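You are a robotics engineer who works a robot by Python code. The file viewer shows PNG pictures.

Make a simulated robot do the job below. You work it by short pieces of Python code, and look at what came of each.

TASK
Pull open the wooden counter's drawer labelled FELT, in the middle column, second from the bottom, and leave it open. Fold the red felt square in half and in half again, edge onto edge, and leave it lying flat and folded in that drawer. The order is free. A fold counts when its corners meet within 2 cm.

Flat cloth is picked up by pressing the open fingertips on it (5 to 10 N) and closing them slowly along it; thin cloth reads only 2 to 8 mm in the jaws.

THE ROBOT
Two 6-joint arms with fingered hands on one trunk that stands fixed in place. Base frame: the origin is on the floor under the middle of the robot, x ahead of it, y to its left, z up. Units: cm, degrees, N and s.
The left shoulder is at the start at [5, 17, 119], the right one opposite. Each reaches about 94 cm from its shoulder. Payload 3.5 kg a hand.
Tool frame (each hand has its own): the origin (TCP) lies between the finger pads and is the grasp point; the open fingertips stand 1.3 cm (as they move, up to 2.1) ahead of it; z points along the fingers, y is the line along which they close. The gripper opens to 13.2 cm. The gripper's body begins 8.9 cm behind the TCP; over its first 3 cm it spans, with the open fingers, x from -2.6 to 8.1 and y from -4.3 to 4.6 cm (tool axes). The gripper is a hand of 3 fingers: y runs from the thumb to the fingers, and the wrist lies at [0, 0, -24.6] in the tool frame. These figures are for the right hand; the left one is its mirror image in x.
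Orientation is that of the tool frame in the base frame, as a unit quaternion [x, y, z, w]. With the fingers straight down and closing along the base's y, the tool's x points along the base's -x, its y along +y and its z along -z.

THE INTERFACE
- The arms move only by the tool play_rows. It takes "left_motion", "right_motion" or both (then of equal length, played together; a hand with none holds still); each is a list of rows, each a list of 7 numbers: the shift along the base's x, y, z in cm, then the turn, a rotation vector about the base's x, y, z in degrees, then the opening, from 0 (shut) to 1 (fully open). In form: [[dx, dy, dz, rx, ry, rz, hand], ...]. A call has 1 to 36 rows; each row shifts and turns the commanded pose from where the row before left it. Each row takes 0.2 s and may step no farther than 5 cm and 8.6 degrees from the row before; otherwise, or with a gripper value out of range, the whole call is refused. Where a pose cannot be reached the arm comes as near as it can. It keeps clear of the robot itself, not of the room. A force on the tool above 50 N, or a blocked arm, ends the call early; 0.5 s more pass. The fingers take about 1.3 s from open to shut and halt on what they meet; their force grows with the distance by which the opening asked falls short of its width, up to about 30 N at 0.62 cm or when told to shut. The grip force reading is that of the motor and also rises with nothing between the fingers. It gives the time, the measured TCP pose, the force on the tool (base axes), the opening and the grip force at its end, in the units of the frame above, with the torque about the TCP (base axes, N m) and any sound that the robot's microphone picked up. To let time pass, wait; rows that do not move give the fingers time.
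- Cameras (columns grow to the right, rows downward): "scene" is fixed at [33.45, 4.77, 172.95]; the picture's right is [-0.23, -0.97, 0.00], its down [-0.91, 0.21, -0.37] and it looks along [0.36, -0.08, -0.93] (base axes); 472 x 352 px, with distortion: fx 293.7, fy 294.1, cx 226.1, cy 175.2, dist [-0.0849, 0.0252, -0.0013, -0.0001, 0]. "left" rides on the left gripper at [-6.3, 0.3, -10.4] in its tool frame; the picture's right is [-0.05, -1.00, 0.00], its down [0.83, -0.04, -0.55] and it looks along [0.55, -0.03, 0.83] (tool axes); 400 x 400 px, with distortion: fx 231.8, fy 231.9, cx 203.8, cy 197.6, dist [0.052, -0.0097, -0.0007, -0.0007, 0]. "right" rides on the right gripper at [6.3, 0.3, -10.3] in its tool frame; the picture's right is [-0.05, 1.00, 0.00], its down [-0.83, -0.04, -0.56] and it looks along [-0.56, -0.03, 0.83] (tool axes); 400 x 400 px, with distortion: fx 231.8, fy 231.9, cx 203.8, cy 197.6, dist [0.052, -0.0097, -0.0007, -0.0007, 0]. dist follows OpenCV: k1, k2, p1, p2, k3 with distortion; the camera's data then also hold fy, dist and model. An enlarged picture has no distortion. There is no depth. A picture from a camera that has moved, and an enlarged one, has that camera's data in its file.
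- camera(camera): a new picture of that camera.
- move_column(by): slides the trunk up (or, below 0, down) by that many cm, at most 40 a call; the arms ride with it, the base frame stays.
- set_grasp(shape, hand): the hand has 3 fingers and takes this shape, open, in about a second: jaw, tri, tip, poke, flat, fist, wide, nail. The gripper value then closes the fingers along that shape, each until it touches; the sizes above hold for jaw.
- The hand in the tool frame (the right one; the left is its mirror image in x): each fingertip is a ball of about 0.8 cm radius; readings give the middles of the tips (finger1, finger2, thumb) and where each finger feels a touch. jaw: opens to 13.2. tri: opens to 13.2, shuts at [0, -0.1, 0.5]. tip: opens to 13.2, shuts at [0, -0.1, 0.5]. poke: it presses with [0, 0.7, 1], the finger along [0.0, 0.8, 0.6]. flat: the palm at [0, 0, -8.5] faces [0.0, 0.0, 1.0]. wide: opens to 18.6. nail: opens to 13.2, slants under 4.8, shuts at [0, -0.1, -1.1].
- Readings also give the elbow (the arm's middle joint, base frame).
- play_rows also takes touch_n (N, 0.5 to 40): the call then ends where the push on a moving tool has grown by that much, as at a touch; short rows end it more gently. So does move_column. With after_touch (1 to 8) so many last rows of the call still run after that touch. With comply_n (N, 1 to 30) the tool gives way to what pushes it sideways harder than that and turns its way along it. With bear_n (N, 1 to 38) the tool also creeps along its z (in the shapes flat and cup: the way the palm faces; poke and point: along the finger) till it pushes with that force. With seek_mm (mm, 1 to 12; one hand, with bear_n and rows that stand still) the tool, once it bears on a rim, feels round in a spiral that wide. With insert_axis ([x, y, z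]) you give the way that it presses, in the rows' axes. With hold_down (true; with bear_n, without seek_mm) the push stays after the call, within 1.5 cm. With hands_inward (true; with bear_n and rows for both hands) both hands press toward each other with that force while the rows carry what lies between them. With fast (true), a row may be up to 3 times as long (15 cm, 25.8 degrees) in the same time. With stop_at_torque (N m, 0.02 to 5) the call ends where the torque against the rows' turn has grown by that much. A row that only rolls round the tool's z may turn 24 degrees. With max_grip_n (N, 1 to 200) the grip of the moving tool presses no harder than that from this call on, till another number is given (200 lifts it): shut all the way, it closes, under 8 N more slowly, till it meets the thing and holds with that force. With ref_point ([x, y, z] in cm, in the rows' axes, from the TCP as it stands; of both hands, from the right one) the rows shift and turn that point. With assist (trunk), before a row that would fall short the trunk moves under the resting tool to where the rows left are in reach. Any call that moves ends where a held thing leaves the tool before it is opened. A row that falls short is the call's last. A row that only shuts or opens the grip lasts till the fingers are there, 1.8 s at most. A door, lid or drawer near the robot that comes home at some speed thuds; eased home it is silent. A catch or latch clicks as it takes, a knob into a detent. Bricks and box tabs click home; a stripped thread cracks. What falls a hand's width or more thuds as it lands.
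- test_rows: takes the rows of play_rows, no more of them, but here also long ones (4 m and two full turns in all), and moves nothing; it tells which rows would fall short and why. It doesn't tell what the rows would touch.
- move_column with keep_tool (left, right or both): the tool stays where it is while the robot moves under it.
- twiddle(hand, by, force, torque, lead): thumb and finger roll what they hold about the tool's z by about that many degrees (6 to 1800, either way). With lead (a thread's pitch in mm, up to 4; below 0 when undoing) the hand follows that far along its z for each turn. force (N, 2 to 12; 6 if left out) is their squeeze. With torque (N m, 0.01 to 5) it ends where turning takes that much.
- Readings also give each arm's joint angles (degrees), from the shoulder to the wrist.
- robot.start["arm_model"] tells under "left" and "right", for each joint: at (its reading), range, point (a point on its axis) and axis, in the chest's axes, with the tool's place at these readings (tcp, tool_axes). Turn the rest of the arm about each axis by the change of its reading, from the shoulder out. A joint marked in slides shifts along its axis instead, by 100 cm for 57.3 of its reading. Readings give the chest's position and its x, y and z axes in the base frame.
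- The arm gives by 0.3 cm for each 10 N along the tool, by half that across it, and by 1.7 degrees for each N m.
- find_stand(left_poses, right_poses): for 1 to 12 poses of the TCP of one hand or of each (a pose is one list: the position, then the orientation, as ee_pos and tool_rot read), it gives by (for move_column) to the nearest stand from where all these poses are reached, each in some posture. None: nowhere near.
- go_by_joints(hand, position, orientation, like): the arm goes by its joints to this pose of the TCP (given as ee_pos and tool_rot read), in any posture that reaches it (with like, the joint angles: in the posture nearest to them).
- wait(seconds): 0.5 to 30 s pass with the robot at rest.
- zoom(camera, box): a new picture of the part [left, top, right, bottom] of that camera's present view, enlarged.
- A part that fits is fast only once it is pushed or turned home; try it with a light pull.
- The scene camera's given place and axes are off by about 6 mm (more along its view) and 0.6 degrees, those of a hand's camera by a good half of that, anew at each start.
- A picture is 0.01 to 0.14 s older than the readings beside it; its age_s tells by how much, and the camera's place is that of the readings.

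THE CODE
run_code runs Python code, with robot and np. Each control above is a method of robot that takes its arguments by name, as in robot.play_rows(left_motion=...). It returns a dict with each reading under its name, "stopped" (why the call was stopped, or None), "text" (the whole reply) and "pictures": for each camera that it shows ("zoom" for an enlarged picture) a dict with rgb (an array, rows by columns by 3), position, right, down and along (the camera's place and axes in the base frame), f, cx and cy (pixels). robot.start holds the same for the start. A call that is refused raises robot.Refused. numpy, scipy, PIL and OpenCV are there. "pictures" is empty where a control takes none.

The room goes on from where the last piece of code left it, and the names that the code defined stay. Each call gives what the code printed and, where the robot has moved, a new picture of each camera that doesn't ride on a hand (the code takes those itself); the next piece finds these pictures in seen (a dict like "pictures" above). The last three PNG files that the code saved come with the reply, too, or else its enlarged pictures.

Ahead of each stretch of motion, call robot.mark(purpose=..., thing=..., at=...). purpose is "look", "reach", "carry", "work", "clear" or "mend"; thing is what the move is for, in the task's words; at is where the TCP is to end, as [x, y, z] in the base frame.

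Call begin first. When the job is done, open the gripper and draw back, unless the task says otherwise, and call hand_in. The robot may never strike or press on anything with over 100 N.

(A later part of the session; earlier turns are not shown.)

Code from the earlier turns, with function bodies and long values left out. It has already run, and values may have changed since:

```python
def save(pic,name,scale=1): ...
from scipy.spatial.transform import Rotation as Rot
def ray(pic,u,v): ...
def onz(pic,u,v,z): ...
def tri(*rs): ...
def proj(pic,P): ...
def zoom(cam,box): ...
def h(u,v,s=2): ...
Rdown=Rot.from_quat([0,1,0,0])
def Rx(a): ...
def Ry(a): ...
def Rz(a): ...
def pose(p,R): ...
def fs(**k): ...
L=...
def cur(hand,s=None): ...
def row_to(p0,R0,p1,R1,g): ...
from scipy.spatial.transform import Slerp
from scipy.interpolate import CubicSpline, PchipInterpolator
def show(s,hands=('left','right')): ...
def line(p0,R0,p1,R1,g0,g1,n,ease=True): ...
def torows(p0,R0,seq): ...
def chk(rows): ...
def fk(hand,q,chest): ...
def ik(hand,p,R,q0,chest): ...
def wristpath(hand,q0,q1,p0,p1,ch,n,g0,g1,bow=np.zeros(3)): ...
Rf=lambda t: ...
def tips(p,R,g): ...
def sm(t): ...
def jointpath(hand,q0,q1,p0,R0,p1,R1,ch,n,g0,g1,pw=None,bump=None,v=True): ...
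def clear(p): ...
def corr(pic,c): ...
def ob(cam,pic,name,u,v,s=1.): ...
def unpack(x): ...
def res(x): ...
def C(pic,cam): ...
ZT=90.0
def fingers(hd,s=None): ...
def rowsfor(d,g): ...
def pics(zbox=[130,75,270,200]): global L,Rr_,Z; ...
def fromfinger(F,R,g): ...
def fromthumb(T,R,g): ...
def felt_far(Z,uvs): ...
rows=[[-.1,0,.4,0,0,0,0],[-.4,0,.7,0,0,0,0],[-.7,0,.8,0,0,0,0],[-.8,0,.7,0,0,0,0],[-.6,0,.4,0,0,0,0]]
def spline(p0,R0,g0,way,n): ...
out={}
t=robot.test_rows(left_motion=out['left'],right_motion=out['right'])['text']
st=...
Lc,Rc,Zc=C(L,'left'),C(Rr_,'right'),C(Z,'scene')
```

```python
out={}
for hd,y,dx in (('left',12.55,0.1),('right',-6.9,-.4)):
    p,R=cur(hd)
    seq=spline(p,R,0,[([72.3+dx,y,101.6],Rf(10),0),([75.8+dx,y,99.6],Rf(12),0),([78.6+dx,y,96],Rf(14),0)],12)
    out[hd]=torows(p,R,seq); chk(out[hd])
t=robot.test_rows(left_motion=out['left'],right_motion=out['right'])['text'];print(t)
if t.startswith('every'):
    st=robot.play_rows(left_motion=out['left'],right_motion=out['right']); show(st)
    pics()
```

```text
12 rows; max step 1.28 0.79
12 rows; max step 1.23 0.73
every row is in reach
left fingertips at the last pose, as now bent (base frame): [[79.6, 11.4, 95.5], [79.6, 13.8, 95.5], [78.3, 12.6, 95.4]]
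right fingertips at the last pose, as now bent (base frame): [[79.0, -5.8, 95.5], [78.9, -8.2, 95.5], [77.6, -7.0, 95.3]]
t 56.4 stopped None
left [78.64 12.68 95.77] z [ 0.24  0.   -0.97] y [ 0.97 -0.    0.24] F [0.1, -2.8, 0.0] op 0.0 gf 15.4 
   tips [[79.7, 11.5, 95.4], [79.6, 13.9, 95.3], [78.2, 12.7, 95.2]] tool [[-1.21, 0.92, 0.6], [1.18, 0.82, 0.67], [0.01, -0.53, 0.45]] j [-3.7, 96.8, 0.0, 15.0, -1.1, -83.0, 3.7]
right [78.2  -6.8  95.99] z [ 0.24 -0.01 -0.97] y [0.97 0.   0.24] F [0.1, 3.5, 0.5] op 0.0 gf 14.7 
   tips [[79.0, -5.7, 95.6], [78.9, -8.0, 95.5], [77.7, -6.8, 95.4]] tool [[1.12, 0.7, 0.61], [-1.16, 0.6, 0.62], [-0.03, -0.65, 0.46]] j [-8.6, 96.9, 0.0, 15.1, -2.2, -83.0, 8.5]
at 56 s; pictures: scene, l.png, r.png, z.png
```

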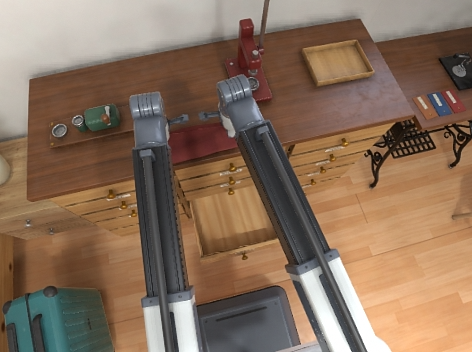

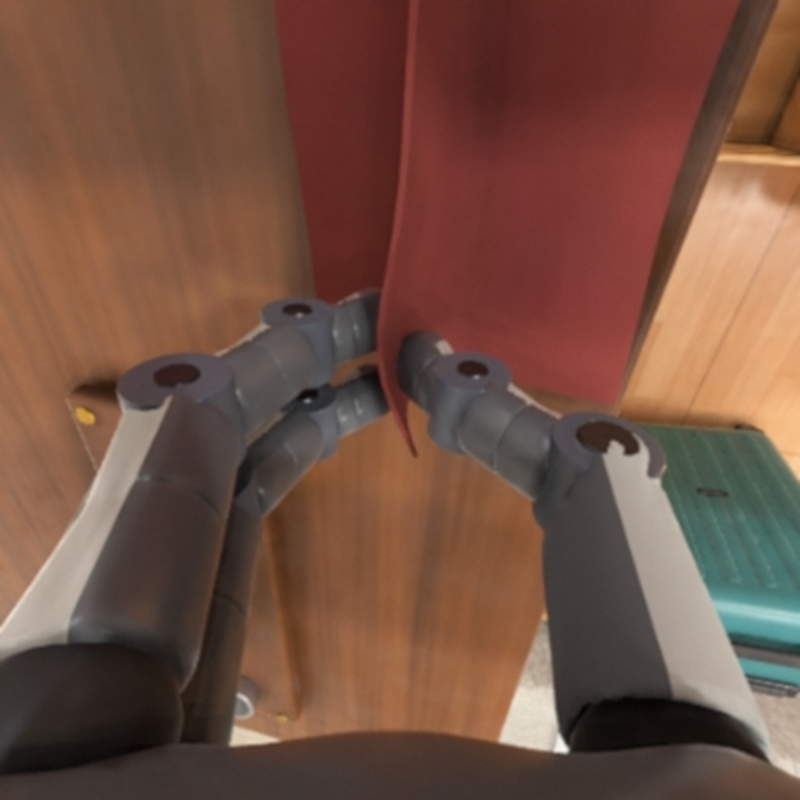

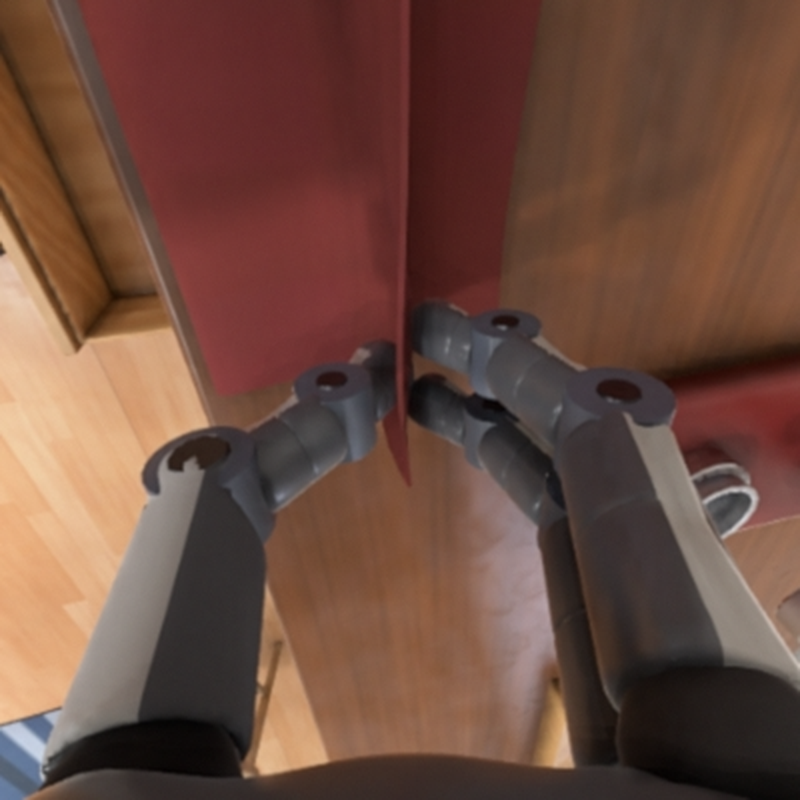

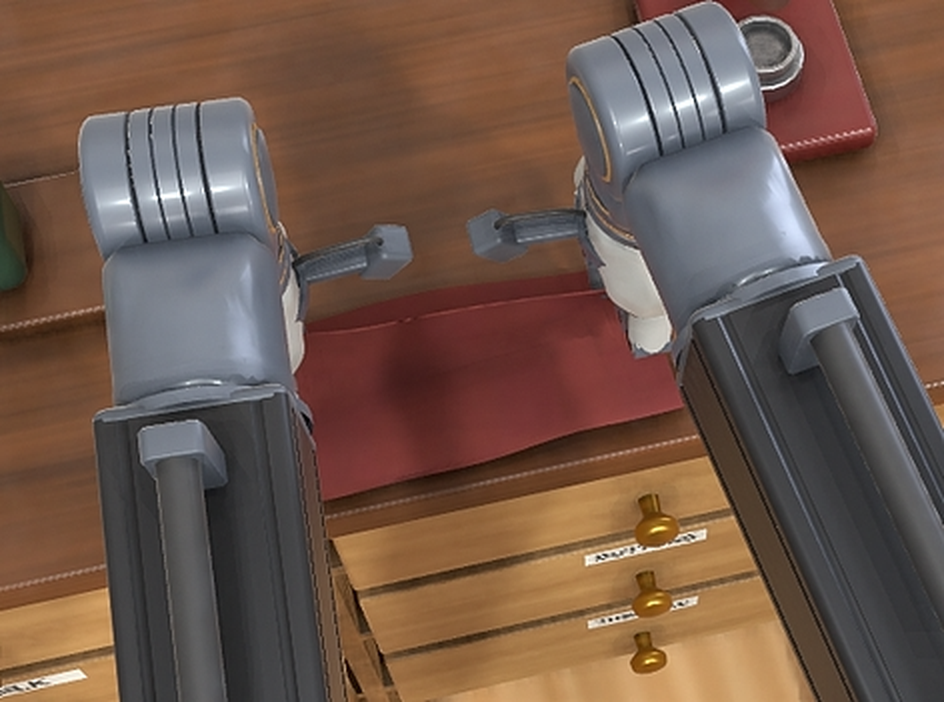

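```python
Lc,Rc,Zc=C(L,'left'),C(Rr_,'right'),C(Z,'scene')
print('far edge hand',[onz(Lc,*h(*uv),ZT+.15).round(2) for uv in [(275,0),(314,290)]],[onz(Rc,*h(*uv),ZT+.15).round(2) for uv in [(541,0),(500,300)]])
def fromthumb0(T,R): return np.array(T,float)-R.apply([0,-.6,.45])
out={}
for hd,T in (('left',[80.4,12.5,91.45]),('right',[79.6,-6.8,91.45])):
    p,R=cur(hd); T=np.array(T)
    seq=spline(p,R,0,[(fromthumb0(T+[-.7,0,1.8],Rf(16)),Rf(16),0),(fromthumb0(T,Rf(18)),Rf(18),0)],8)
    out[hd]=torows(p,R,seq); chk(out[hd])
t=robot.test_rows(left_motion=out['left'],right_motion=out['right'])['text'];print(t)
if t.startswith('every'):
    robot.mark(purpose='work',thing='red felt square: first fold',at=seq[-1][0].tolist())
    st=robot.play_rows(left_motion=out['left'],right_motion=out['right']); show(st)
    pics()
```

```text
far edge hand [array([83.96,  4.87, 90.15]), array([83.41, 13.27, 90.15])] [array([83.99,  1.41, 90.15]), array([83.37, -7.44, 90.15])]
8 rows; max step 0.64 0.64
8 rows; max step 0.64 0.63
every row is in reach
left fingertips at the last pose, as now bent (base frame): [[81.9, 11.3, 91.9], [81.9, 13.7, 91.9], [80.6, 12.5, 91.7]]
right fingertips at the last pose, as now bent (base frame): [[80.8, -5.8, 91.7], [80.7, -8.2, 91.6], [79.5, -7.0, 91.3]]
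t 58.5 stopped None
left [80.78 12.46 92.16] z [ 0.31 -0.   -0.95] y [0.95 0.   0.31] F [-0.5, -0.7, -0.4] op 0.0 gf 15.2 
   tips [[81.8, 11.2, 91.9], [81.8, 13.6, 91.8], [80.4, 12.5, 91.6]] tool [[-1.21, 0.92, 0.6], [1.18, 0.82, 0.67], [0.01, -0.53, 0.45]] j [-3.8, 93.3, 0.0, 15.1, -1.1, -75.2, 4.0]
right [79.99 -6.96 92.02] z [ 0.31  0.01 -0.95] y [ 0.95 -0.01  0.31] F [0.1, 1.0, 2.7] op 0.0 gf 14.8 
   tips [[80.8, -5.8, 91.7], [80.7, -8.1, 91.6], [79.5, -6.9, 91.4]] tool [[1.12, 0.7, 0.61], [-1.16, 0.6, 0.62], [0.02, -0.64, 0.41]] j [-8.4, 93.2, 0.0, 15.0, -2.4, -75.2, 9.1]
at 59 s; pictures: scene, l.png, r.png, z.png
```

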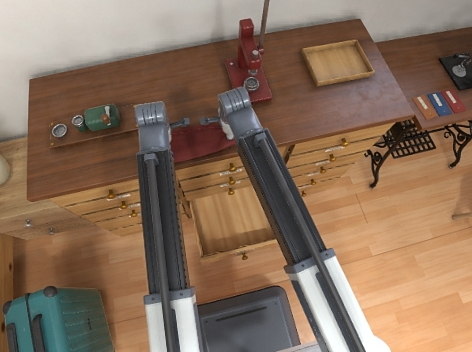

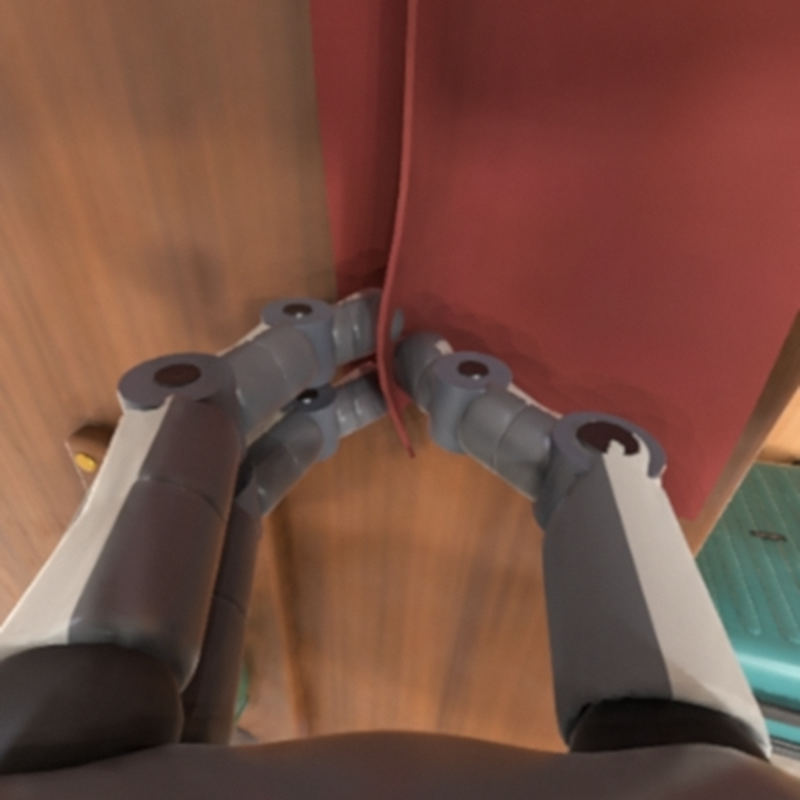

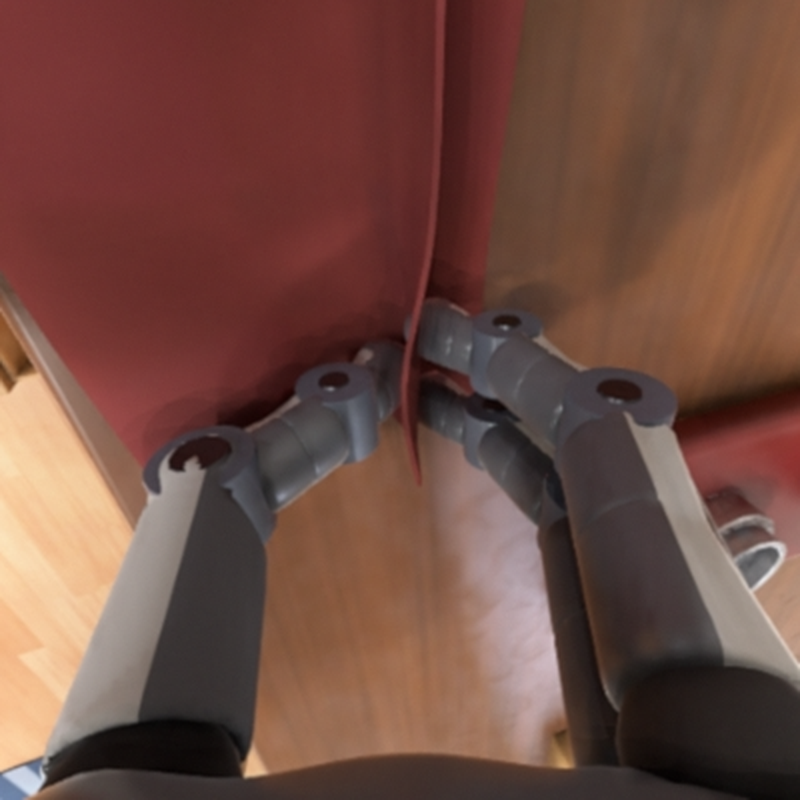

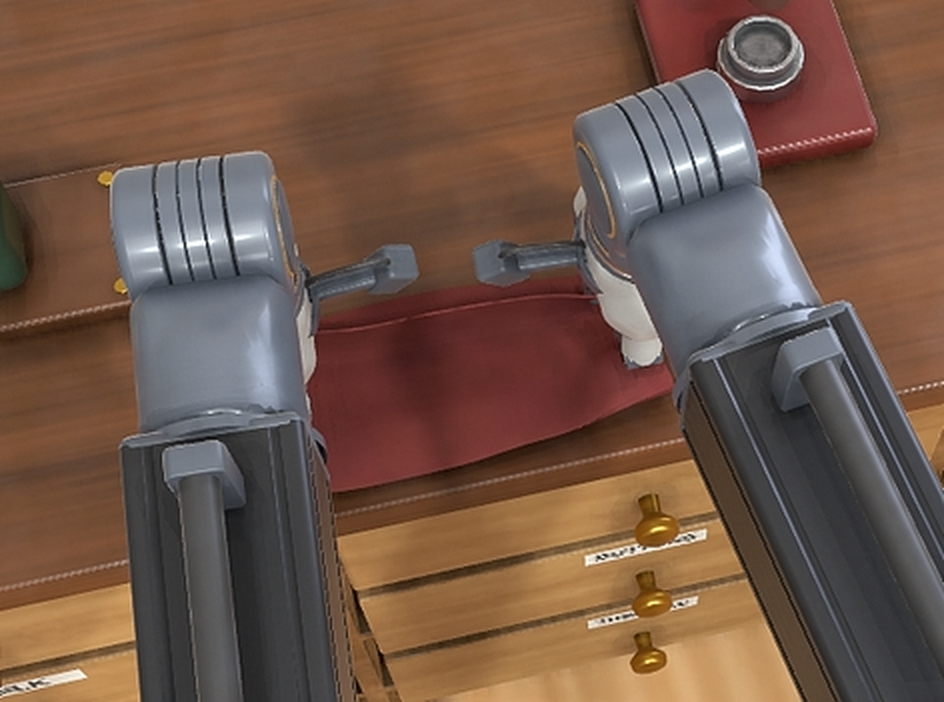

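```python
out={}
for hd in ('left','right'):
    p,R=cur(hd); T=fingers(hd)[2]
    seq=[]
    for g,t,dz in [(.04,19,.15),(.10,20,.2),(.17,21.5,.25),(.24,23,.3),(.30,24,.3),(.33,24.5,.3)]:
        seq.append((fromthumb(T+[-.25,0,dz],Rf(t),g),Rf(t),g))
    out[hd]=torows(p,R,seq); chk(out[hd])
t=robot.test_rows(left_motion=out['left'],right_motion=out['right'])['text'];print(t)
if t.startswith('every'):
    robot.mark(purpose='clear',thing='red felt square',at=seq[-1][0].tolist())
    st=robot.play_rows(left_motion=out['left'],right_motion=out['right']); show(st)
    pics()
```

```text
6 rows; max step 0.48 1.5
6 rows; max step 0.48 1.5
every row is in reach
left fingertips at the last pose, as now bent (base frame): [[83.9, 11.3, 93.4], [83.9, 13.7, 93.4], [82.7, 12.5, 93.0]]
right fingertips at the last pose, as now bent (base frame): [[82.8, -5.8, 93.1], [82.7, -8.2, 93.1], [81.4, -7.0, 92.7]]
t 60.4 stopped None
left [82.96 12.63 93.59] z [ 0.41  0.   -0.91] y [0.91 0.   0.41] F [0.1, -0.6, -0.2] op 4.39 gf 0.3 
   tips [[85.9, 11.5, 94.3], [85.8, 13.9, 94.4], [80.3, 12.6, 92.0]] tool [[-1.14, 3.03, 0.56], [1.25, 2.93, 0.48], [0.0, -3.1, 0.38]] j [-3.9, 93.5, 0.0, 14.8, -1.7, -69.0, 4.1]
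right [81.96 -7.07 93.43] z [ 0.42 -0.   -0.91] y [ 0.91 -0.    0.42] F [0.9, 0.0, -0.6] op 4.25 gf 0.1 
   tips [[84.9, -5.9, 94.3], [84.9, -8.3, 94.2], [79.4, -7.1, 91.8]] tool [[1.17, 2.99, 0.47], [-1.22, 3.01, 0.55], [-0.02, -3.03, 0.41]] j [-8.6, 93.4, 0.0, 14.5, -4.1, -68.9, 9.4]
at 60 s; pictures: scene, l.png, r.png, z.png
```

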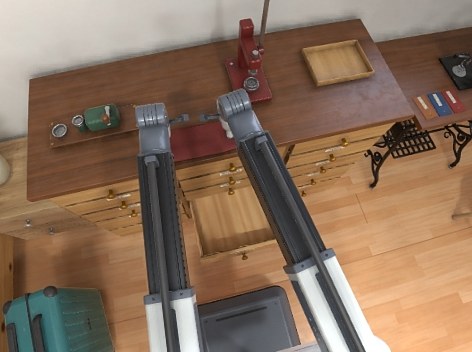

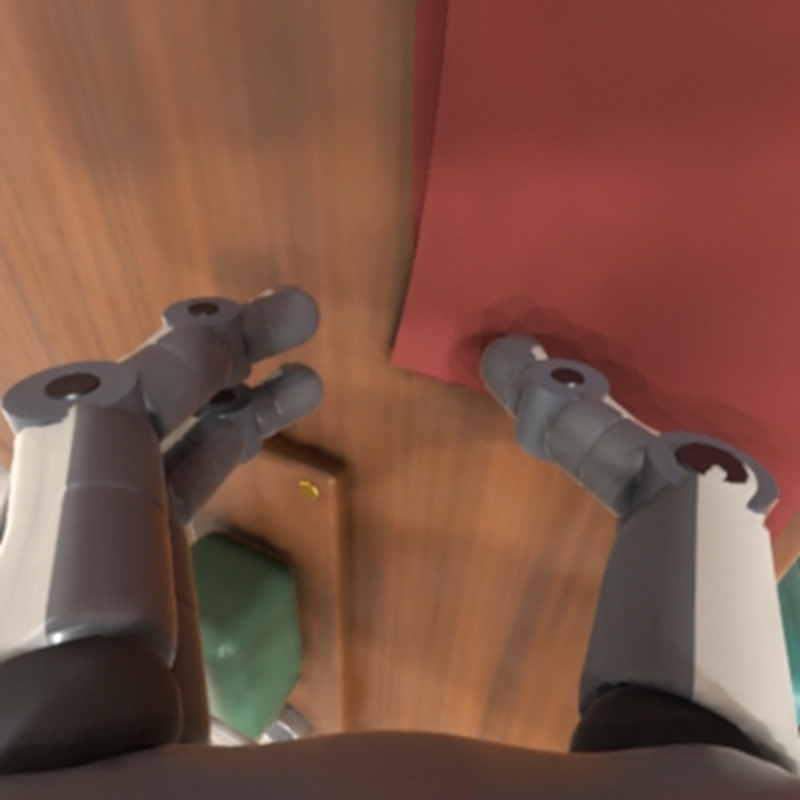

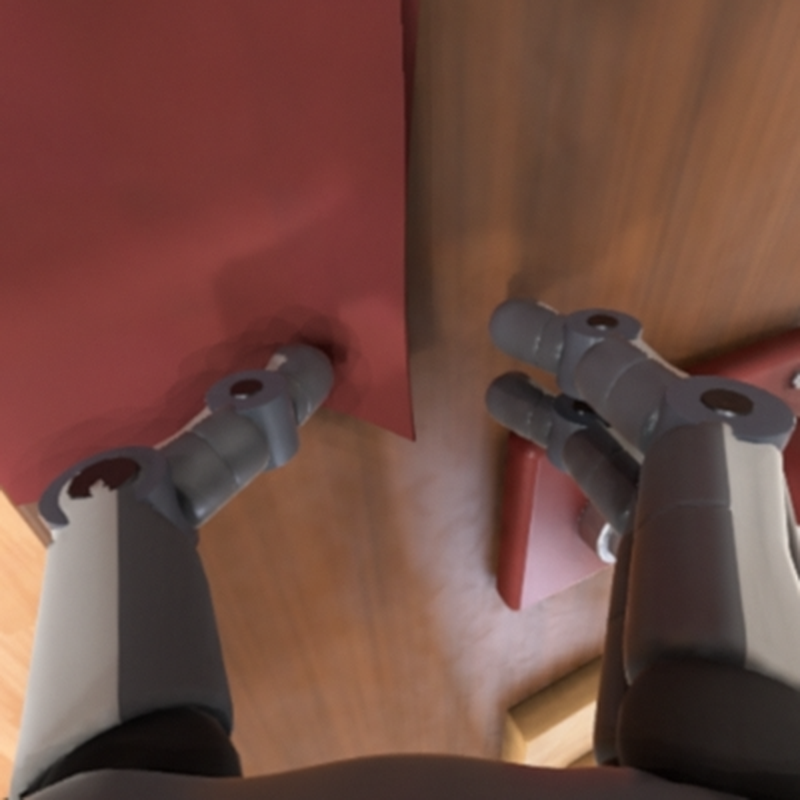

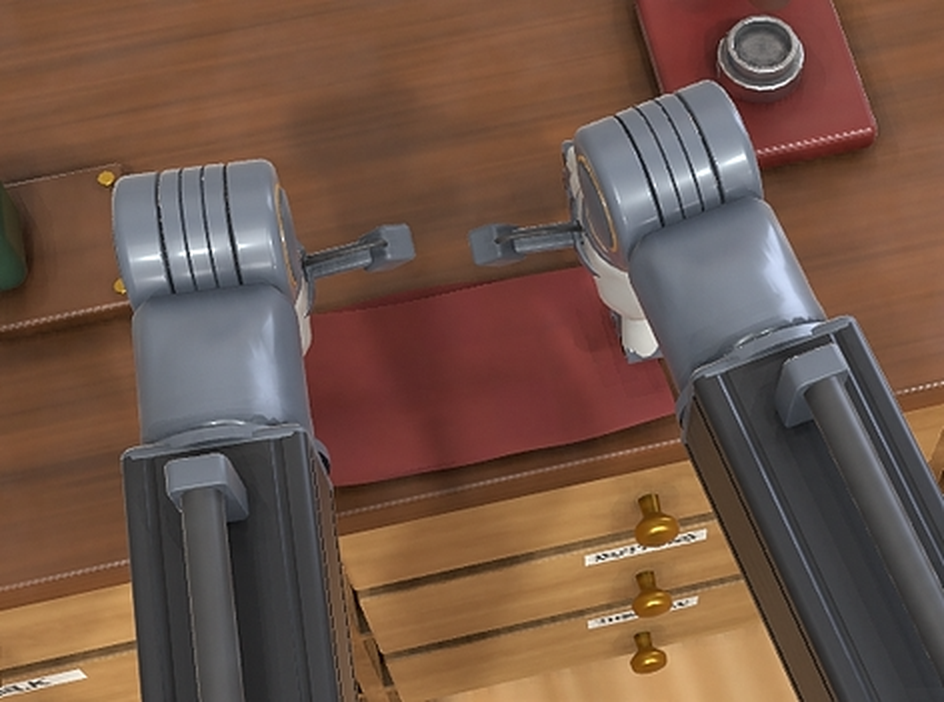

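```python
Lc,Rc,Zc=C(L,'left'),C(Rr_,'right'),C(Z,'scene')
for zz in (90.4,90.8,91.3,92):
    print(zz,onz(Lc,*h(391,365),zz).round(2),onz(Rc,*h(415,441),zz).round(2))
print(proj(Lc,[83.6,14.75,90.15])*2,proj(Rc,[83.2,-9.16,90.15])*2)
print('lower',onz(Lc,*h(415,100),90.15).round(2),onz(Rc,*h(418,10),90.15).round(2))
print('fold',[onz(Zc,*h(*uv),91).round(1) for uv in [(340,486),(470,468),(560,448),(675,414)]])
a=zoom('left',[150,100,270,220]); save(a,'a.png',2)
b=zoom('right',[130,120,250,240]); save(b,'b.png',2)
```

```text
90.4 [84.67 14.38 90.4 ] [ 83.15 -11.74  90.4 ]
90.8 [84.48 14.12 90.8 ] [ 82.98 -11.37  90.8 ]
91.3 [84.24 13.8  91.3 ] [ 82.76 -10.92  91.3 ]
92 [83.92 13.36 92.  ] [ 82.46 -10.28  92.  ]
[[420.20423347 378.04804579]] [[409.33708778 381.03461307]]
lower [84.38  6.58 90.15] [84.02  0.96 90.15]
fold [array([72.4, 11. , 91. ]), array([71.8,  3.7, 91. ]), array([71.9, -1.5, 91. ]), array([72.4, -8.3, 91. ])]
at 60 s; pictures: a.png, b.png
```

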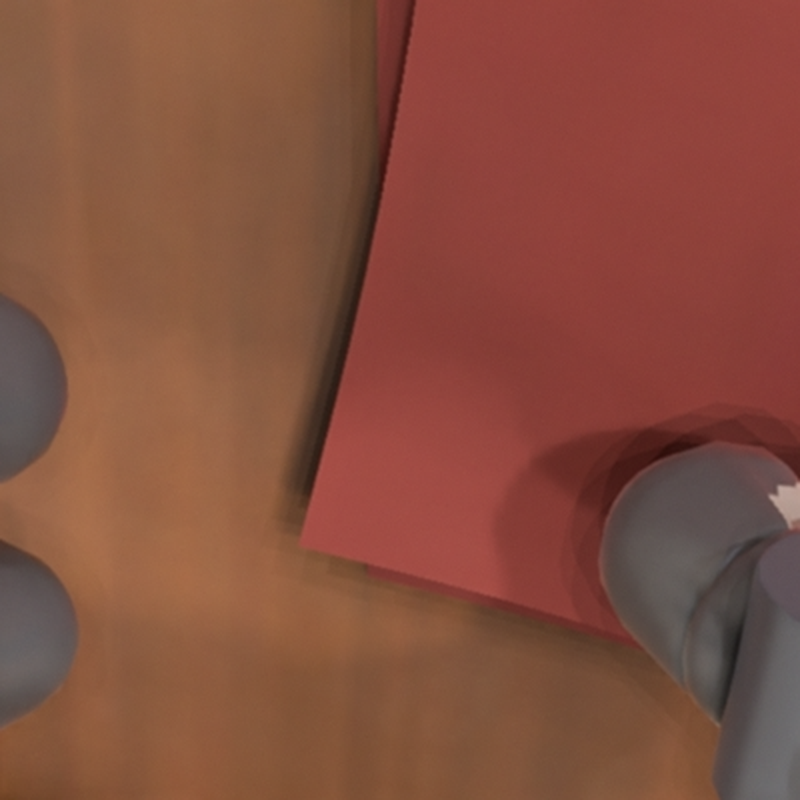

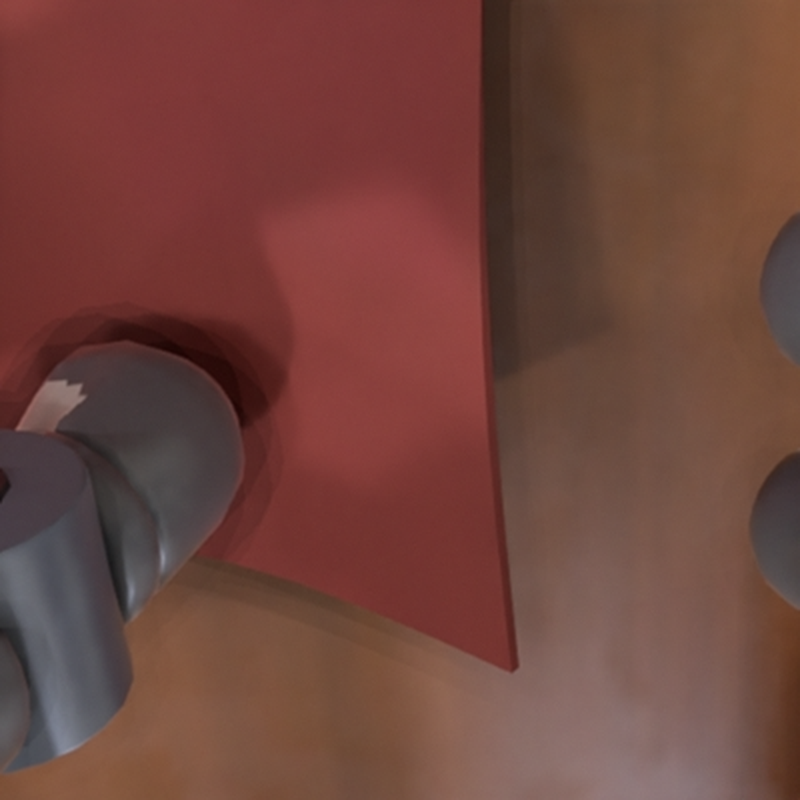

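```python
Rp=Ry(-10)*Rx(-3)*Rz(180)*Rdown
print(Rp.as_matrix().round(2), tips(np.zeros(3),Rp,.33).round(2))
pl,Rl=cur('left');pr,Rr=cur('right')
Rh=Ry(-3)*Rp
seqL=spline(pl,Rl,.33,[(pl+[-.3,0,2.2],Rl,.33),([80,10.5,97.3],Slerp([0,1],Rot.concatenate([Rl,Rh]))(.45),.33),([77.7,8,95.8],Rh,.33)],22)
Rpark=Rz(35)*Rdown
seqR=spline(pr,Rr,.33,[(pr+[-.3,0,2.2],Rr,.33),([73,-13,100],Slerp([0,1],Rot.concatenate([Rr,Rpark]))(.4),.6),([63,-21,103],Rpark,1)],22)
rl=torows(pl,Rl,seqL);rr=torows(pr,Rr,seqR);chk(rl);chk(rr)
print(robot.test_rows(left_motion=rl,right_motion=rr)['text'])
print([round(tips(*s)[:,2].min(),1) for s in seqL],[round(tips(*s)[:,2].min(),1) for s in seqR])
```

```text
[[ 0.98 -0.01  0.17]
 [-0.   -1.   -0.05]
 [ 0.17  0.05 -0.98]] [[ 1.24 -3.05 -0.13]
 [-1.12 -3.05 -0.54]
 [ 0.1   3.05 -0.55]]
22 rows; max step 1.01 6.92
22 rows; max step 1.86 9.24
every row is in reach
left fingertips at the last pose, as now bent (base frame): [[76.6, 4.8, 95.2], [78.9, 4.8, 95.7], [77.8, 10.9, 95.2]]
right fingertips at the last pose, as now bent (base frame): [[60.2, -19.1, 102.4], [62.2, -17.7, 102.4], [64.7, -23.3, 102.5]]
[np.float64(93.0), np.float64(93.9), np.float64(94.3), np.float64(94.6), np.float64(94.9), np.float64(95.2), np.float64(95.4), np.float64(95.6), np.float64(95.8), np.float64(95.9), np.float64(96.0), np.float64(96.1), np.float64(96.1), np.float64(96.1), np.float64(96.1), np.float64(96.0), np.float64(95.9), np.float64(95.8), np.float64(95.7), np.float64(95.5), np.float64(95.4), np.float64(95.2)] [np.float64(93.1), np.float64(94.1), np.float64(94.8), np.float64(95.4), np.float64(96.0), np.float64(96.6), np.float64(97.0), np.float64(97.5), np.float64(98.0), np.float64(98.4), np.float64(98.9), np.float64(99.4), np.float64(99.9), np.float64(100.4), np.float64(100.8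), np.float64(101.2), np.float64(101.6), np.float64(101.9), np.float64(102.1), np.float64(102.3), np.float64(102.5), np.float64(102.5)]
at 60 s; pictures: scene
```

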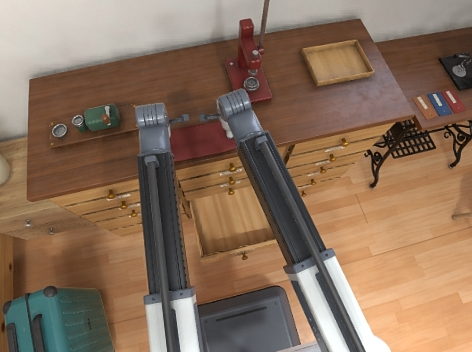

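```python
seqL=spline(pl,Rl,.33,[(pl+[-.3,0,2.2],Rl,.33),([80,11,97.3],Slerp([0,1],Rot.concatenate([Rl,Rh]))(.45),.33),([77.7,8,95.8],Rh,.33)],25)
seqR=spline(pr,Rr,.33,[(pr+[-.3,0,2.2],Rr,.33),([73,-13,100],Slerp([0,1],Rot.concatenate([Rr,Rpark]))(.4),.6),([63,-21,103],Rpark,1)],25)
rl=torows(pl,Rl,seqL);rr=torows(pr,Rr,seqR);chk(rl);chk(rr)
t=robot.test_rows(left_motion=rl,right_motion=rr)['text']
if t.startswith('every'):
    robot.mark(purpose='reach',thing='red felt square, folded once',at=[77.7,8,91.8])
    st=robot.play_rows(left_motion=rl,right_motion=rr); show(st)
    pics()
else: print(t)
```

```text
25 rows; max step 0.92 6.08
25 rows; max step 1.64 8.13
t 66.4 stopped None
left [77.73  7.68 95.73] z [ 0.22 -0.05 -0.97] y [-0.01 -1.    0.05] F [0.0, -0.2, 0.1] op 4.39 gf 0.1 
   tips [[76.7, 4.6, 95.1], [79.0, 4.7, 95.7], [77.9, 10.8, 95.2]] tool [[-1.14, 3.03, 0.56], [1.25, 2.93, 0.48], [0.0, -3.1, 0.38]] j [-6.8, 96.7, 0.0, 14.9, 1.5, -83.5, -83.5]
right [ 62.98 -20.77 102.98] z [-0.01  0.   -1.  ] y [-0.57  0.82  0.01] F [0.6, 0.5, -0.2] op 13.2 gf 0.0 
   tips [[57.8, -15.4, 102.6], [59.7, -14.0, 102.5], [67.3, -27.0, 102.5]] tool [[1.2, 7.34, 0.44], [-1.17, 7.39, 0.5], [0.04, -7.55, 0.42]] j [3.8, 105.2, 0.0, 10.4, 0.2, -105.4, -128.5]
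at 66 s; pictures: scene, l.png, r.png, z.png
```

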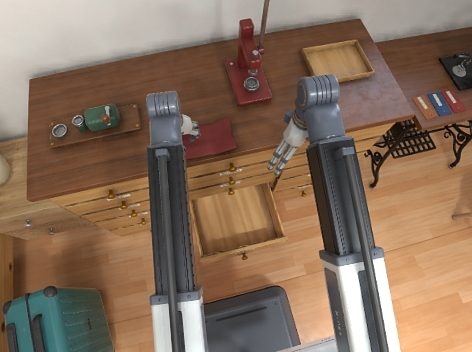

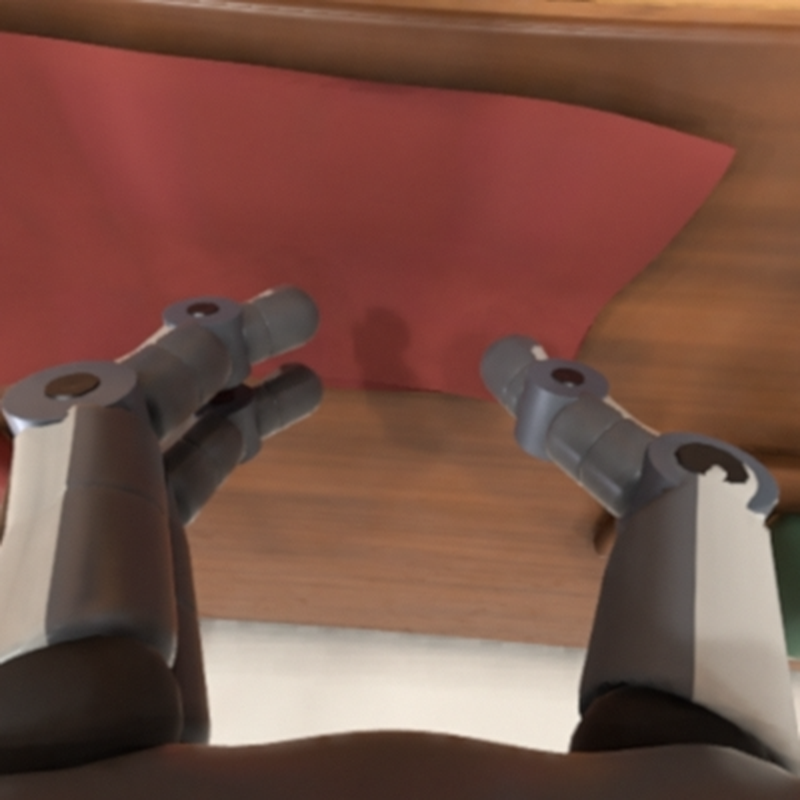

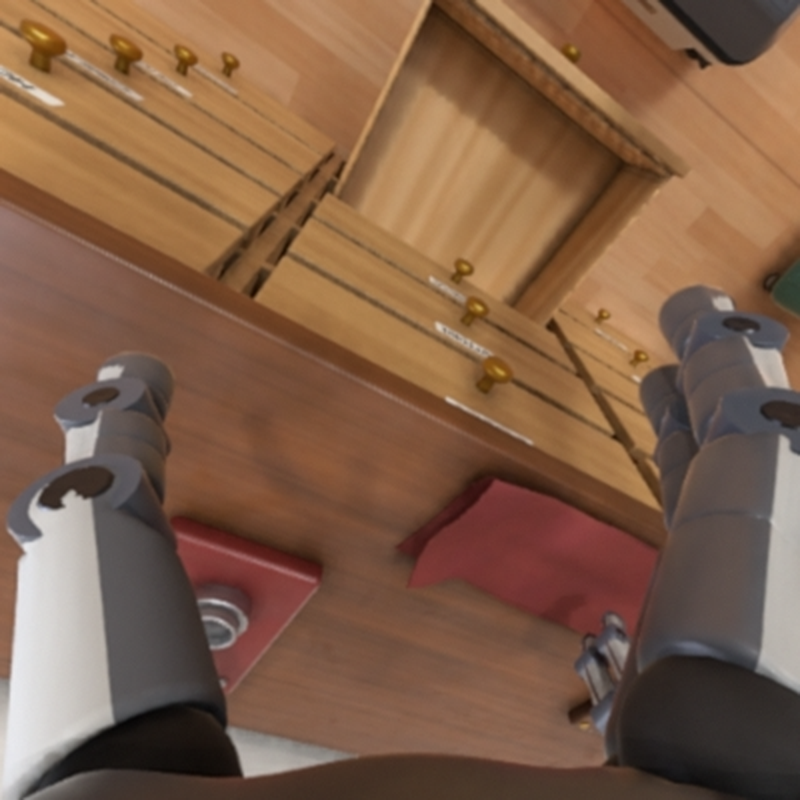

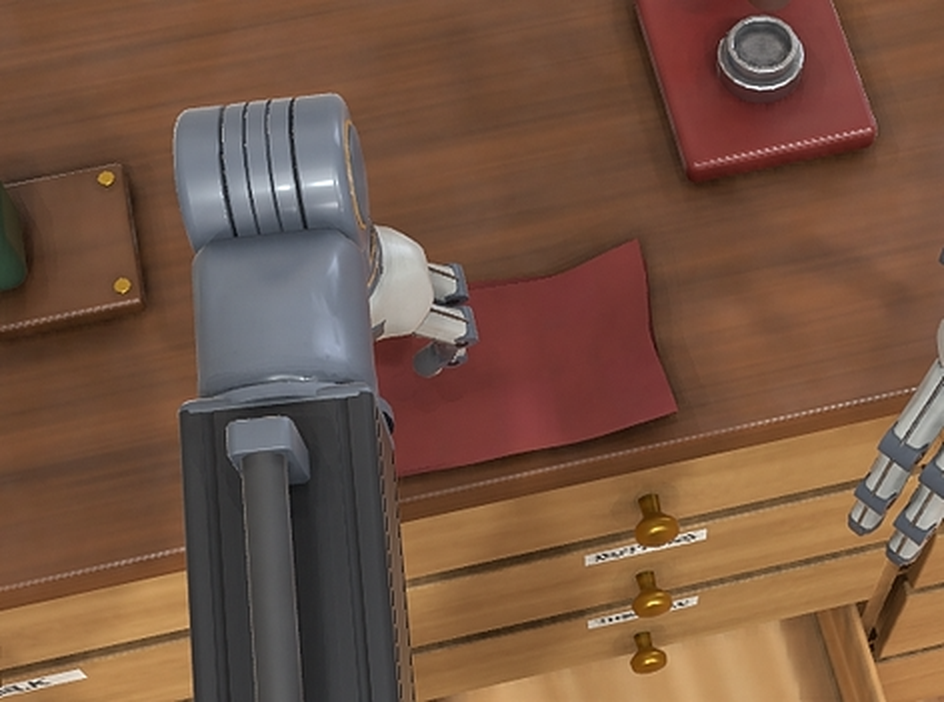

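```python
a=zoom('right',[185,220,285,320]); save(a,'a.png',2)
b=zoom('scene',[190,108,250,165]); save(b,'b.png',2)
Lc,Rc,Zc=C(L,'left'),C(Rr_,'right'),C(Z,'scene')
print('top corner',tri(ray(Rc,*h(409,586)),ray(Zc,*h(637,239))))
print('low corner',onz(Rc,*h(397,548),90.15))
print('fold R',tri(ray(Rc,*h(493,479)),ray(Zc,*h(677,411))))
for zz in (90.5,91,92): print(zz,onz(Lc,*h(736,151),zz).round(1),onz(Lc,*h(585,340),zz).round(1),onz(Lc,*h(400,85),zz).round(1),onz(Lc,*h(0,33),zz).round(1),onz(Lc,*h(400,389),zz).round(1))
```

```text
top corner (array([82.59186976, -8.52032366, 93.43928771]), [0.06, 0.06])
low corner [83.04973776 -9.25641551 90.15      ]
fold R (array([72.34759374, -8.37576238, 91.5123725 ]), [0.01, 0.01])
90.5 [73.8 16.4 90.5] [80.5 14.5 90.5] [72.7  7.2 90.5] [72.3 -2.7 90.5] [83.9  7.5 90.5]
91 [73.6 16.1 91. ] [80.1 14.3 91. ] [72.5  7.3 91. ] [72.2 -2.4 91. ] [83.4  7.6 91. ]
92 [73.3 15.5 92. ] [79.3 13.8 92. ] [72.3  7.3 92. ] [72.  -1.6 92. ] [82.3  7.6 92. ]
at 66 s; pictures: a.png, b.png
```

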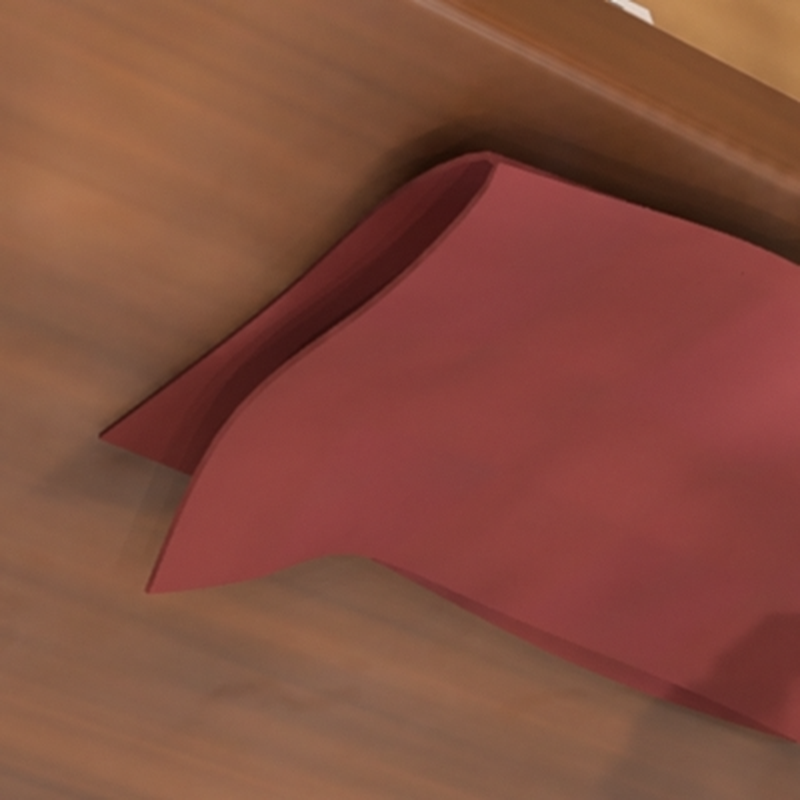

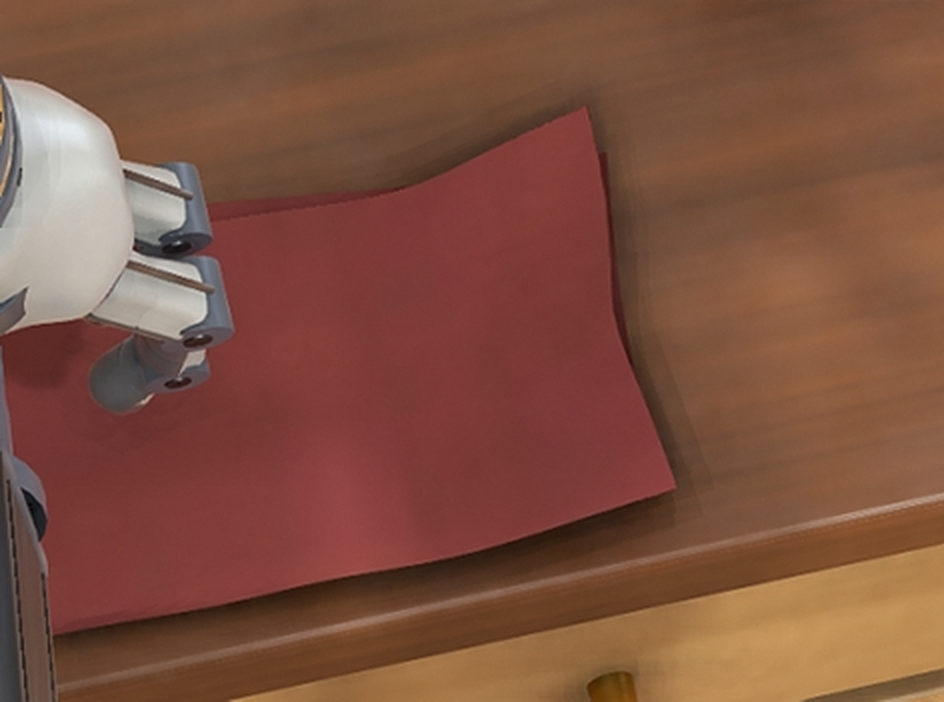

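```python
Rq=Ry(-24)*Rz(35)*Rdown
off=Rq.apply([1.2,.8+6.6*.05,.5])
pr,Rr=cur('right')
A=np.array([80.3,-6.4,94.3])-off; B=np.array([81.9,-8.0,91.75])-off
seq=spline(pr,Rr,1,[([73,-12,99.5],Ry(-14)*Rz(35)*Rdown,.3),(A,Rq,.05)],12)
rr=torows(pr,Rr,seq); chk(rr)
r2_=[list((B-A)/4)+[0,0,0,.05]]*4+[[0,0,-.25,0,0,0,.05]]*3
t=robot.test_rows(right_motion=rr+r2_)['text'];print(t)
if t.startswith('every'):
    robot.mark(purpose='mend',thing='curled corner of the red felt square',at=B.tolist())
    st=robot.play_rows(right_motion=rr)
    st=robot.play_rows(right_motion=r2_,touch_n=3); show(st,['right'])
    st=robot.play_rows(right_motion=[[0,0,0,0,0,0,.05]]*10,bear_n=6,insert_axis=[0,0,-1]); show(st,['right'])
    pics([170,95,260,175])
```

```text
12 rows; max step 2.44 2.45
every row is in reach
right fingertips at the last pose, as now bent (base frame): [[78.6, -3.0, 89.4], [80.3, -1.6, 90.2], [87.2, -14.4, 93.5]]
t 71.7 stopped None
right [82.97 -8.19 92.21] z [ 0.41 -0.   -0.91] y [-0.53  0.82 -0.24] F [-1.3, 0.5, 3.4] op 0.66 gf 0.1 
   tips [[81.7, -8.0, 91.2], [83.5, -6.6, 92.0], [83.8, -9.1, 92.1]] tool [[1.16, 1.02, 0.38], [-1.25, 1.06, 0.46], [-0.02, -1.13, 0.43]] j [-7.4, 92.4, 0.0, 15.2, -3.4, -68.6, -117.3]
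t 73.9 stopped None
right [82.96 -8.21 92.25] z [ 0.41 -0.   -0.91] y [-0.53  0.82 -0.24] F [-0.2, 0.1, 6.9] op 0.64 gf 0.1 
   tips [[81.6, -8.0, 91.2], [83.5, -6.6, 92.0], [83.7, -9.1, 92.1]] tool [[1.25, 1.1, 0.46], [-1.25, 1.06, 0.46], [-0.02, -1.13, 0.43]] j [-7.4, 92.4, 0.0, 15.2, -3.4, -68.6, -117.3]
at 74 s; pictures: scene, l.png, r.png, z.png
```

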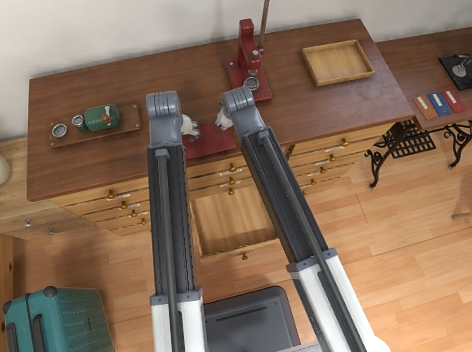

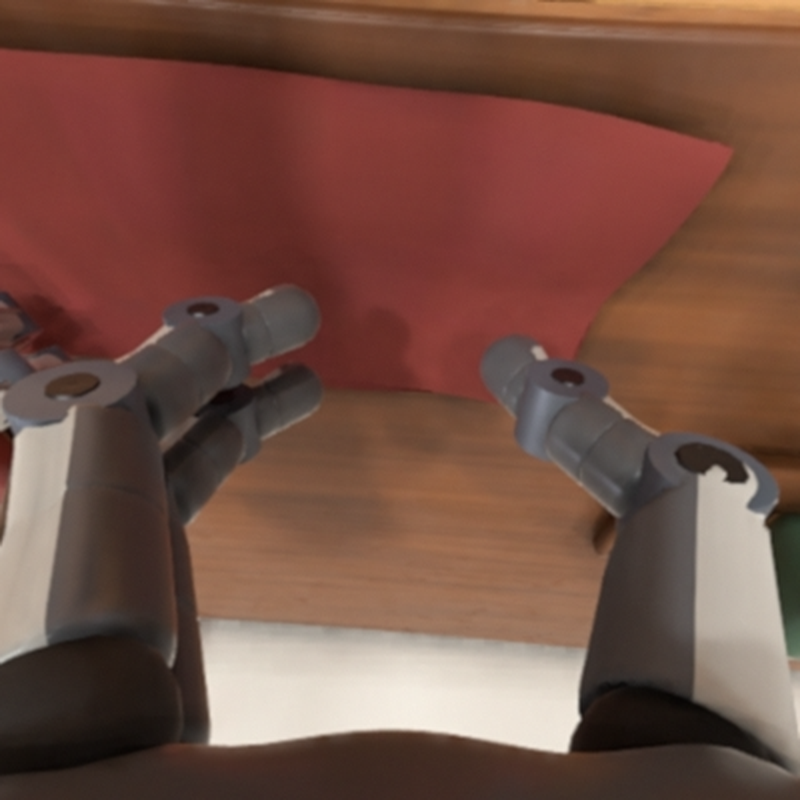

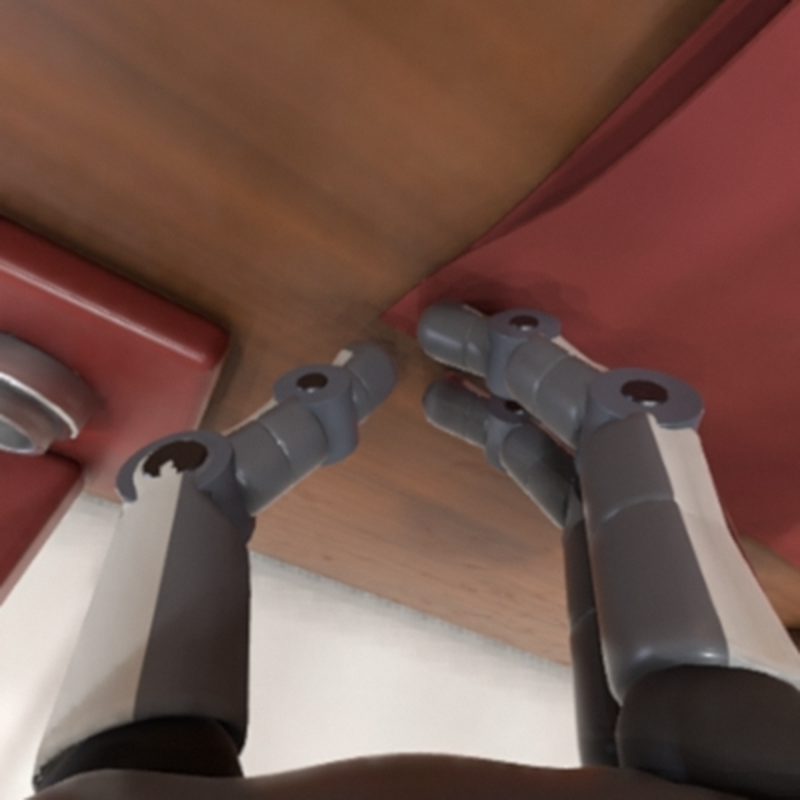

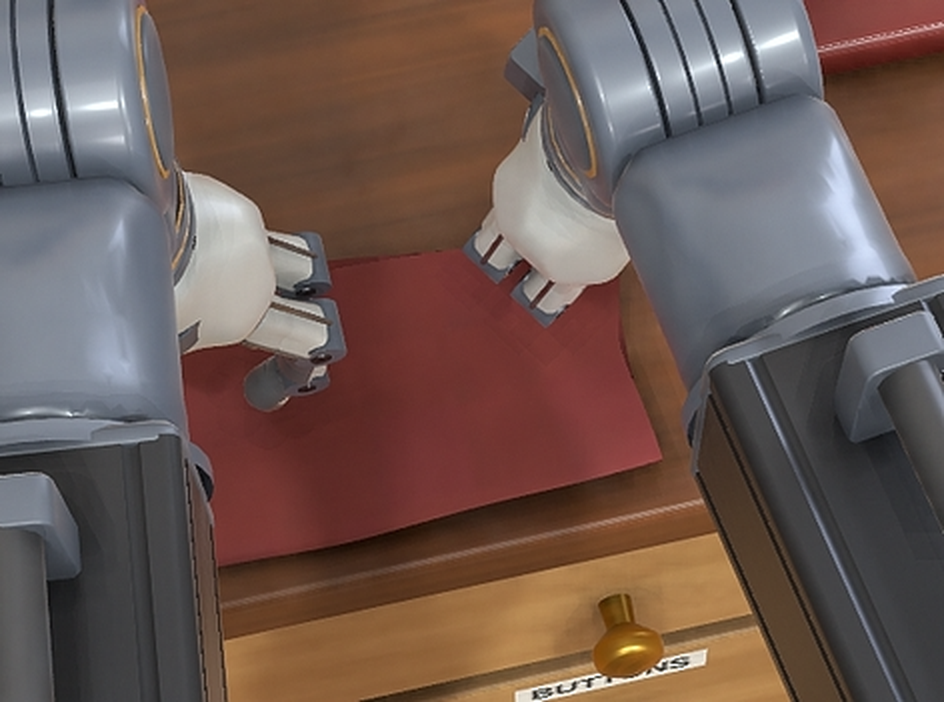

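```python
robot.mark(purpose='clear',thing='red felt square',at=[80.5,-10,97.5])
st=robot.play_rows(right_motion=[[0,0,.6,0,0,0,.05],[-.2,-.1,1.4,0,0,0,.1],[-.7,-.5,1.6,0,0,0,.2],[-.9,-.7,1.1,0,0,0,.3],[-.7,-.5,.6,0,0,0,.4]]); show(st,['right'])
pics([170,95,260,175])
```

```text
t 75.4 stopped None
right [ 80.61 -10.12  97.31] z [ 0.41 -0.   -0.91] y [-0.53  0.82 -0.24] F [1.3, -0.4, 0.2] op 5.13 gf 0.1 
   tips [[78.2, -8.1, 95.6], [79.8, -6.6, 96.4], [82.6, -13.1, 97.8]] tool [[1.18, 3.36, 0.61], [-1.16, 3.46, 0.48], [0.03, -3.6, 0.36]] j [-6.1, 97.0, 0.0, 13.9, -2.7, -73.0, -118.9]
at 75 s; pictures: scene, l.png, r.png, z.png
```

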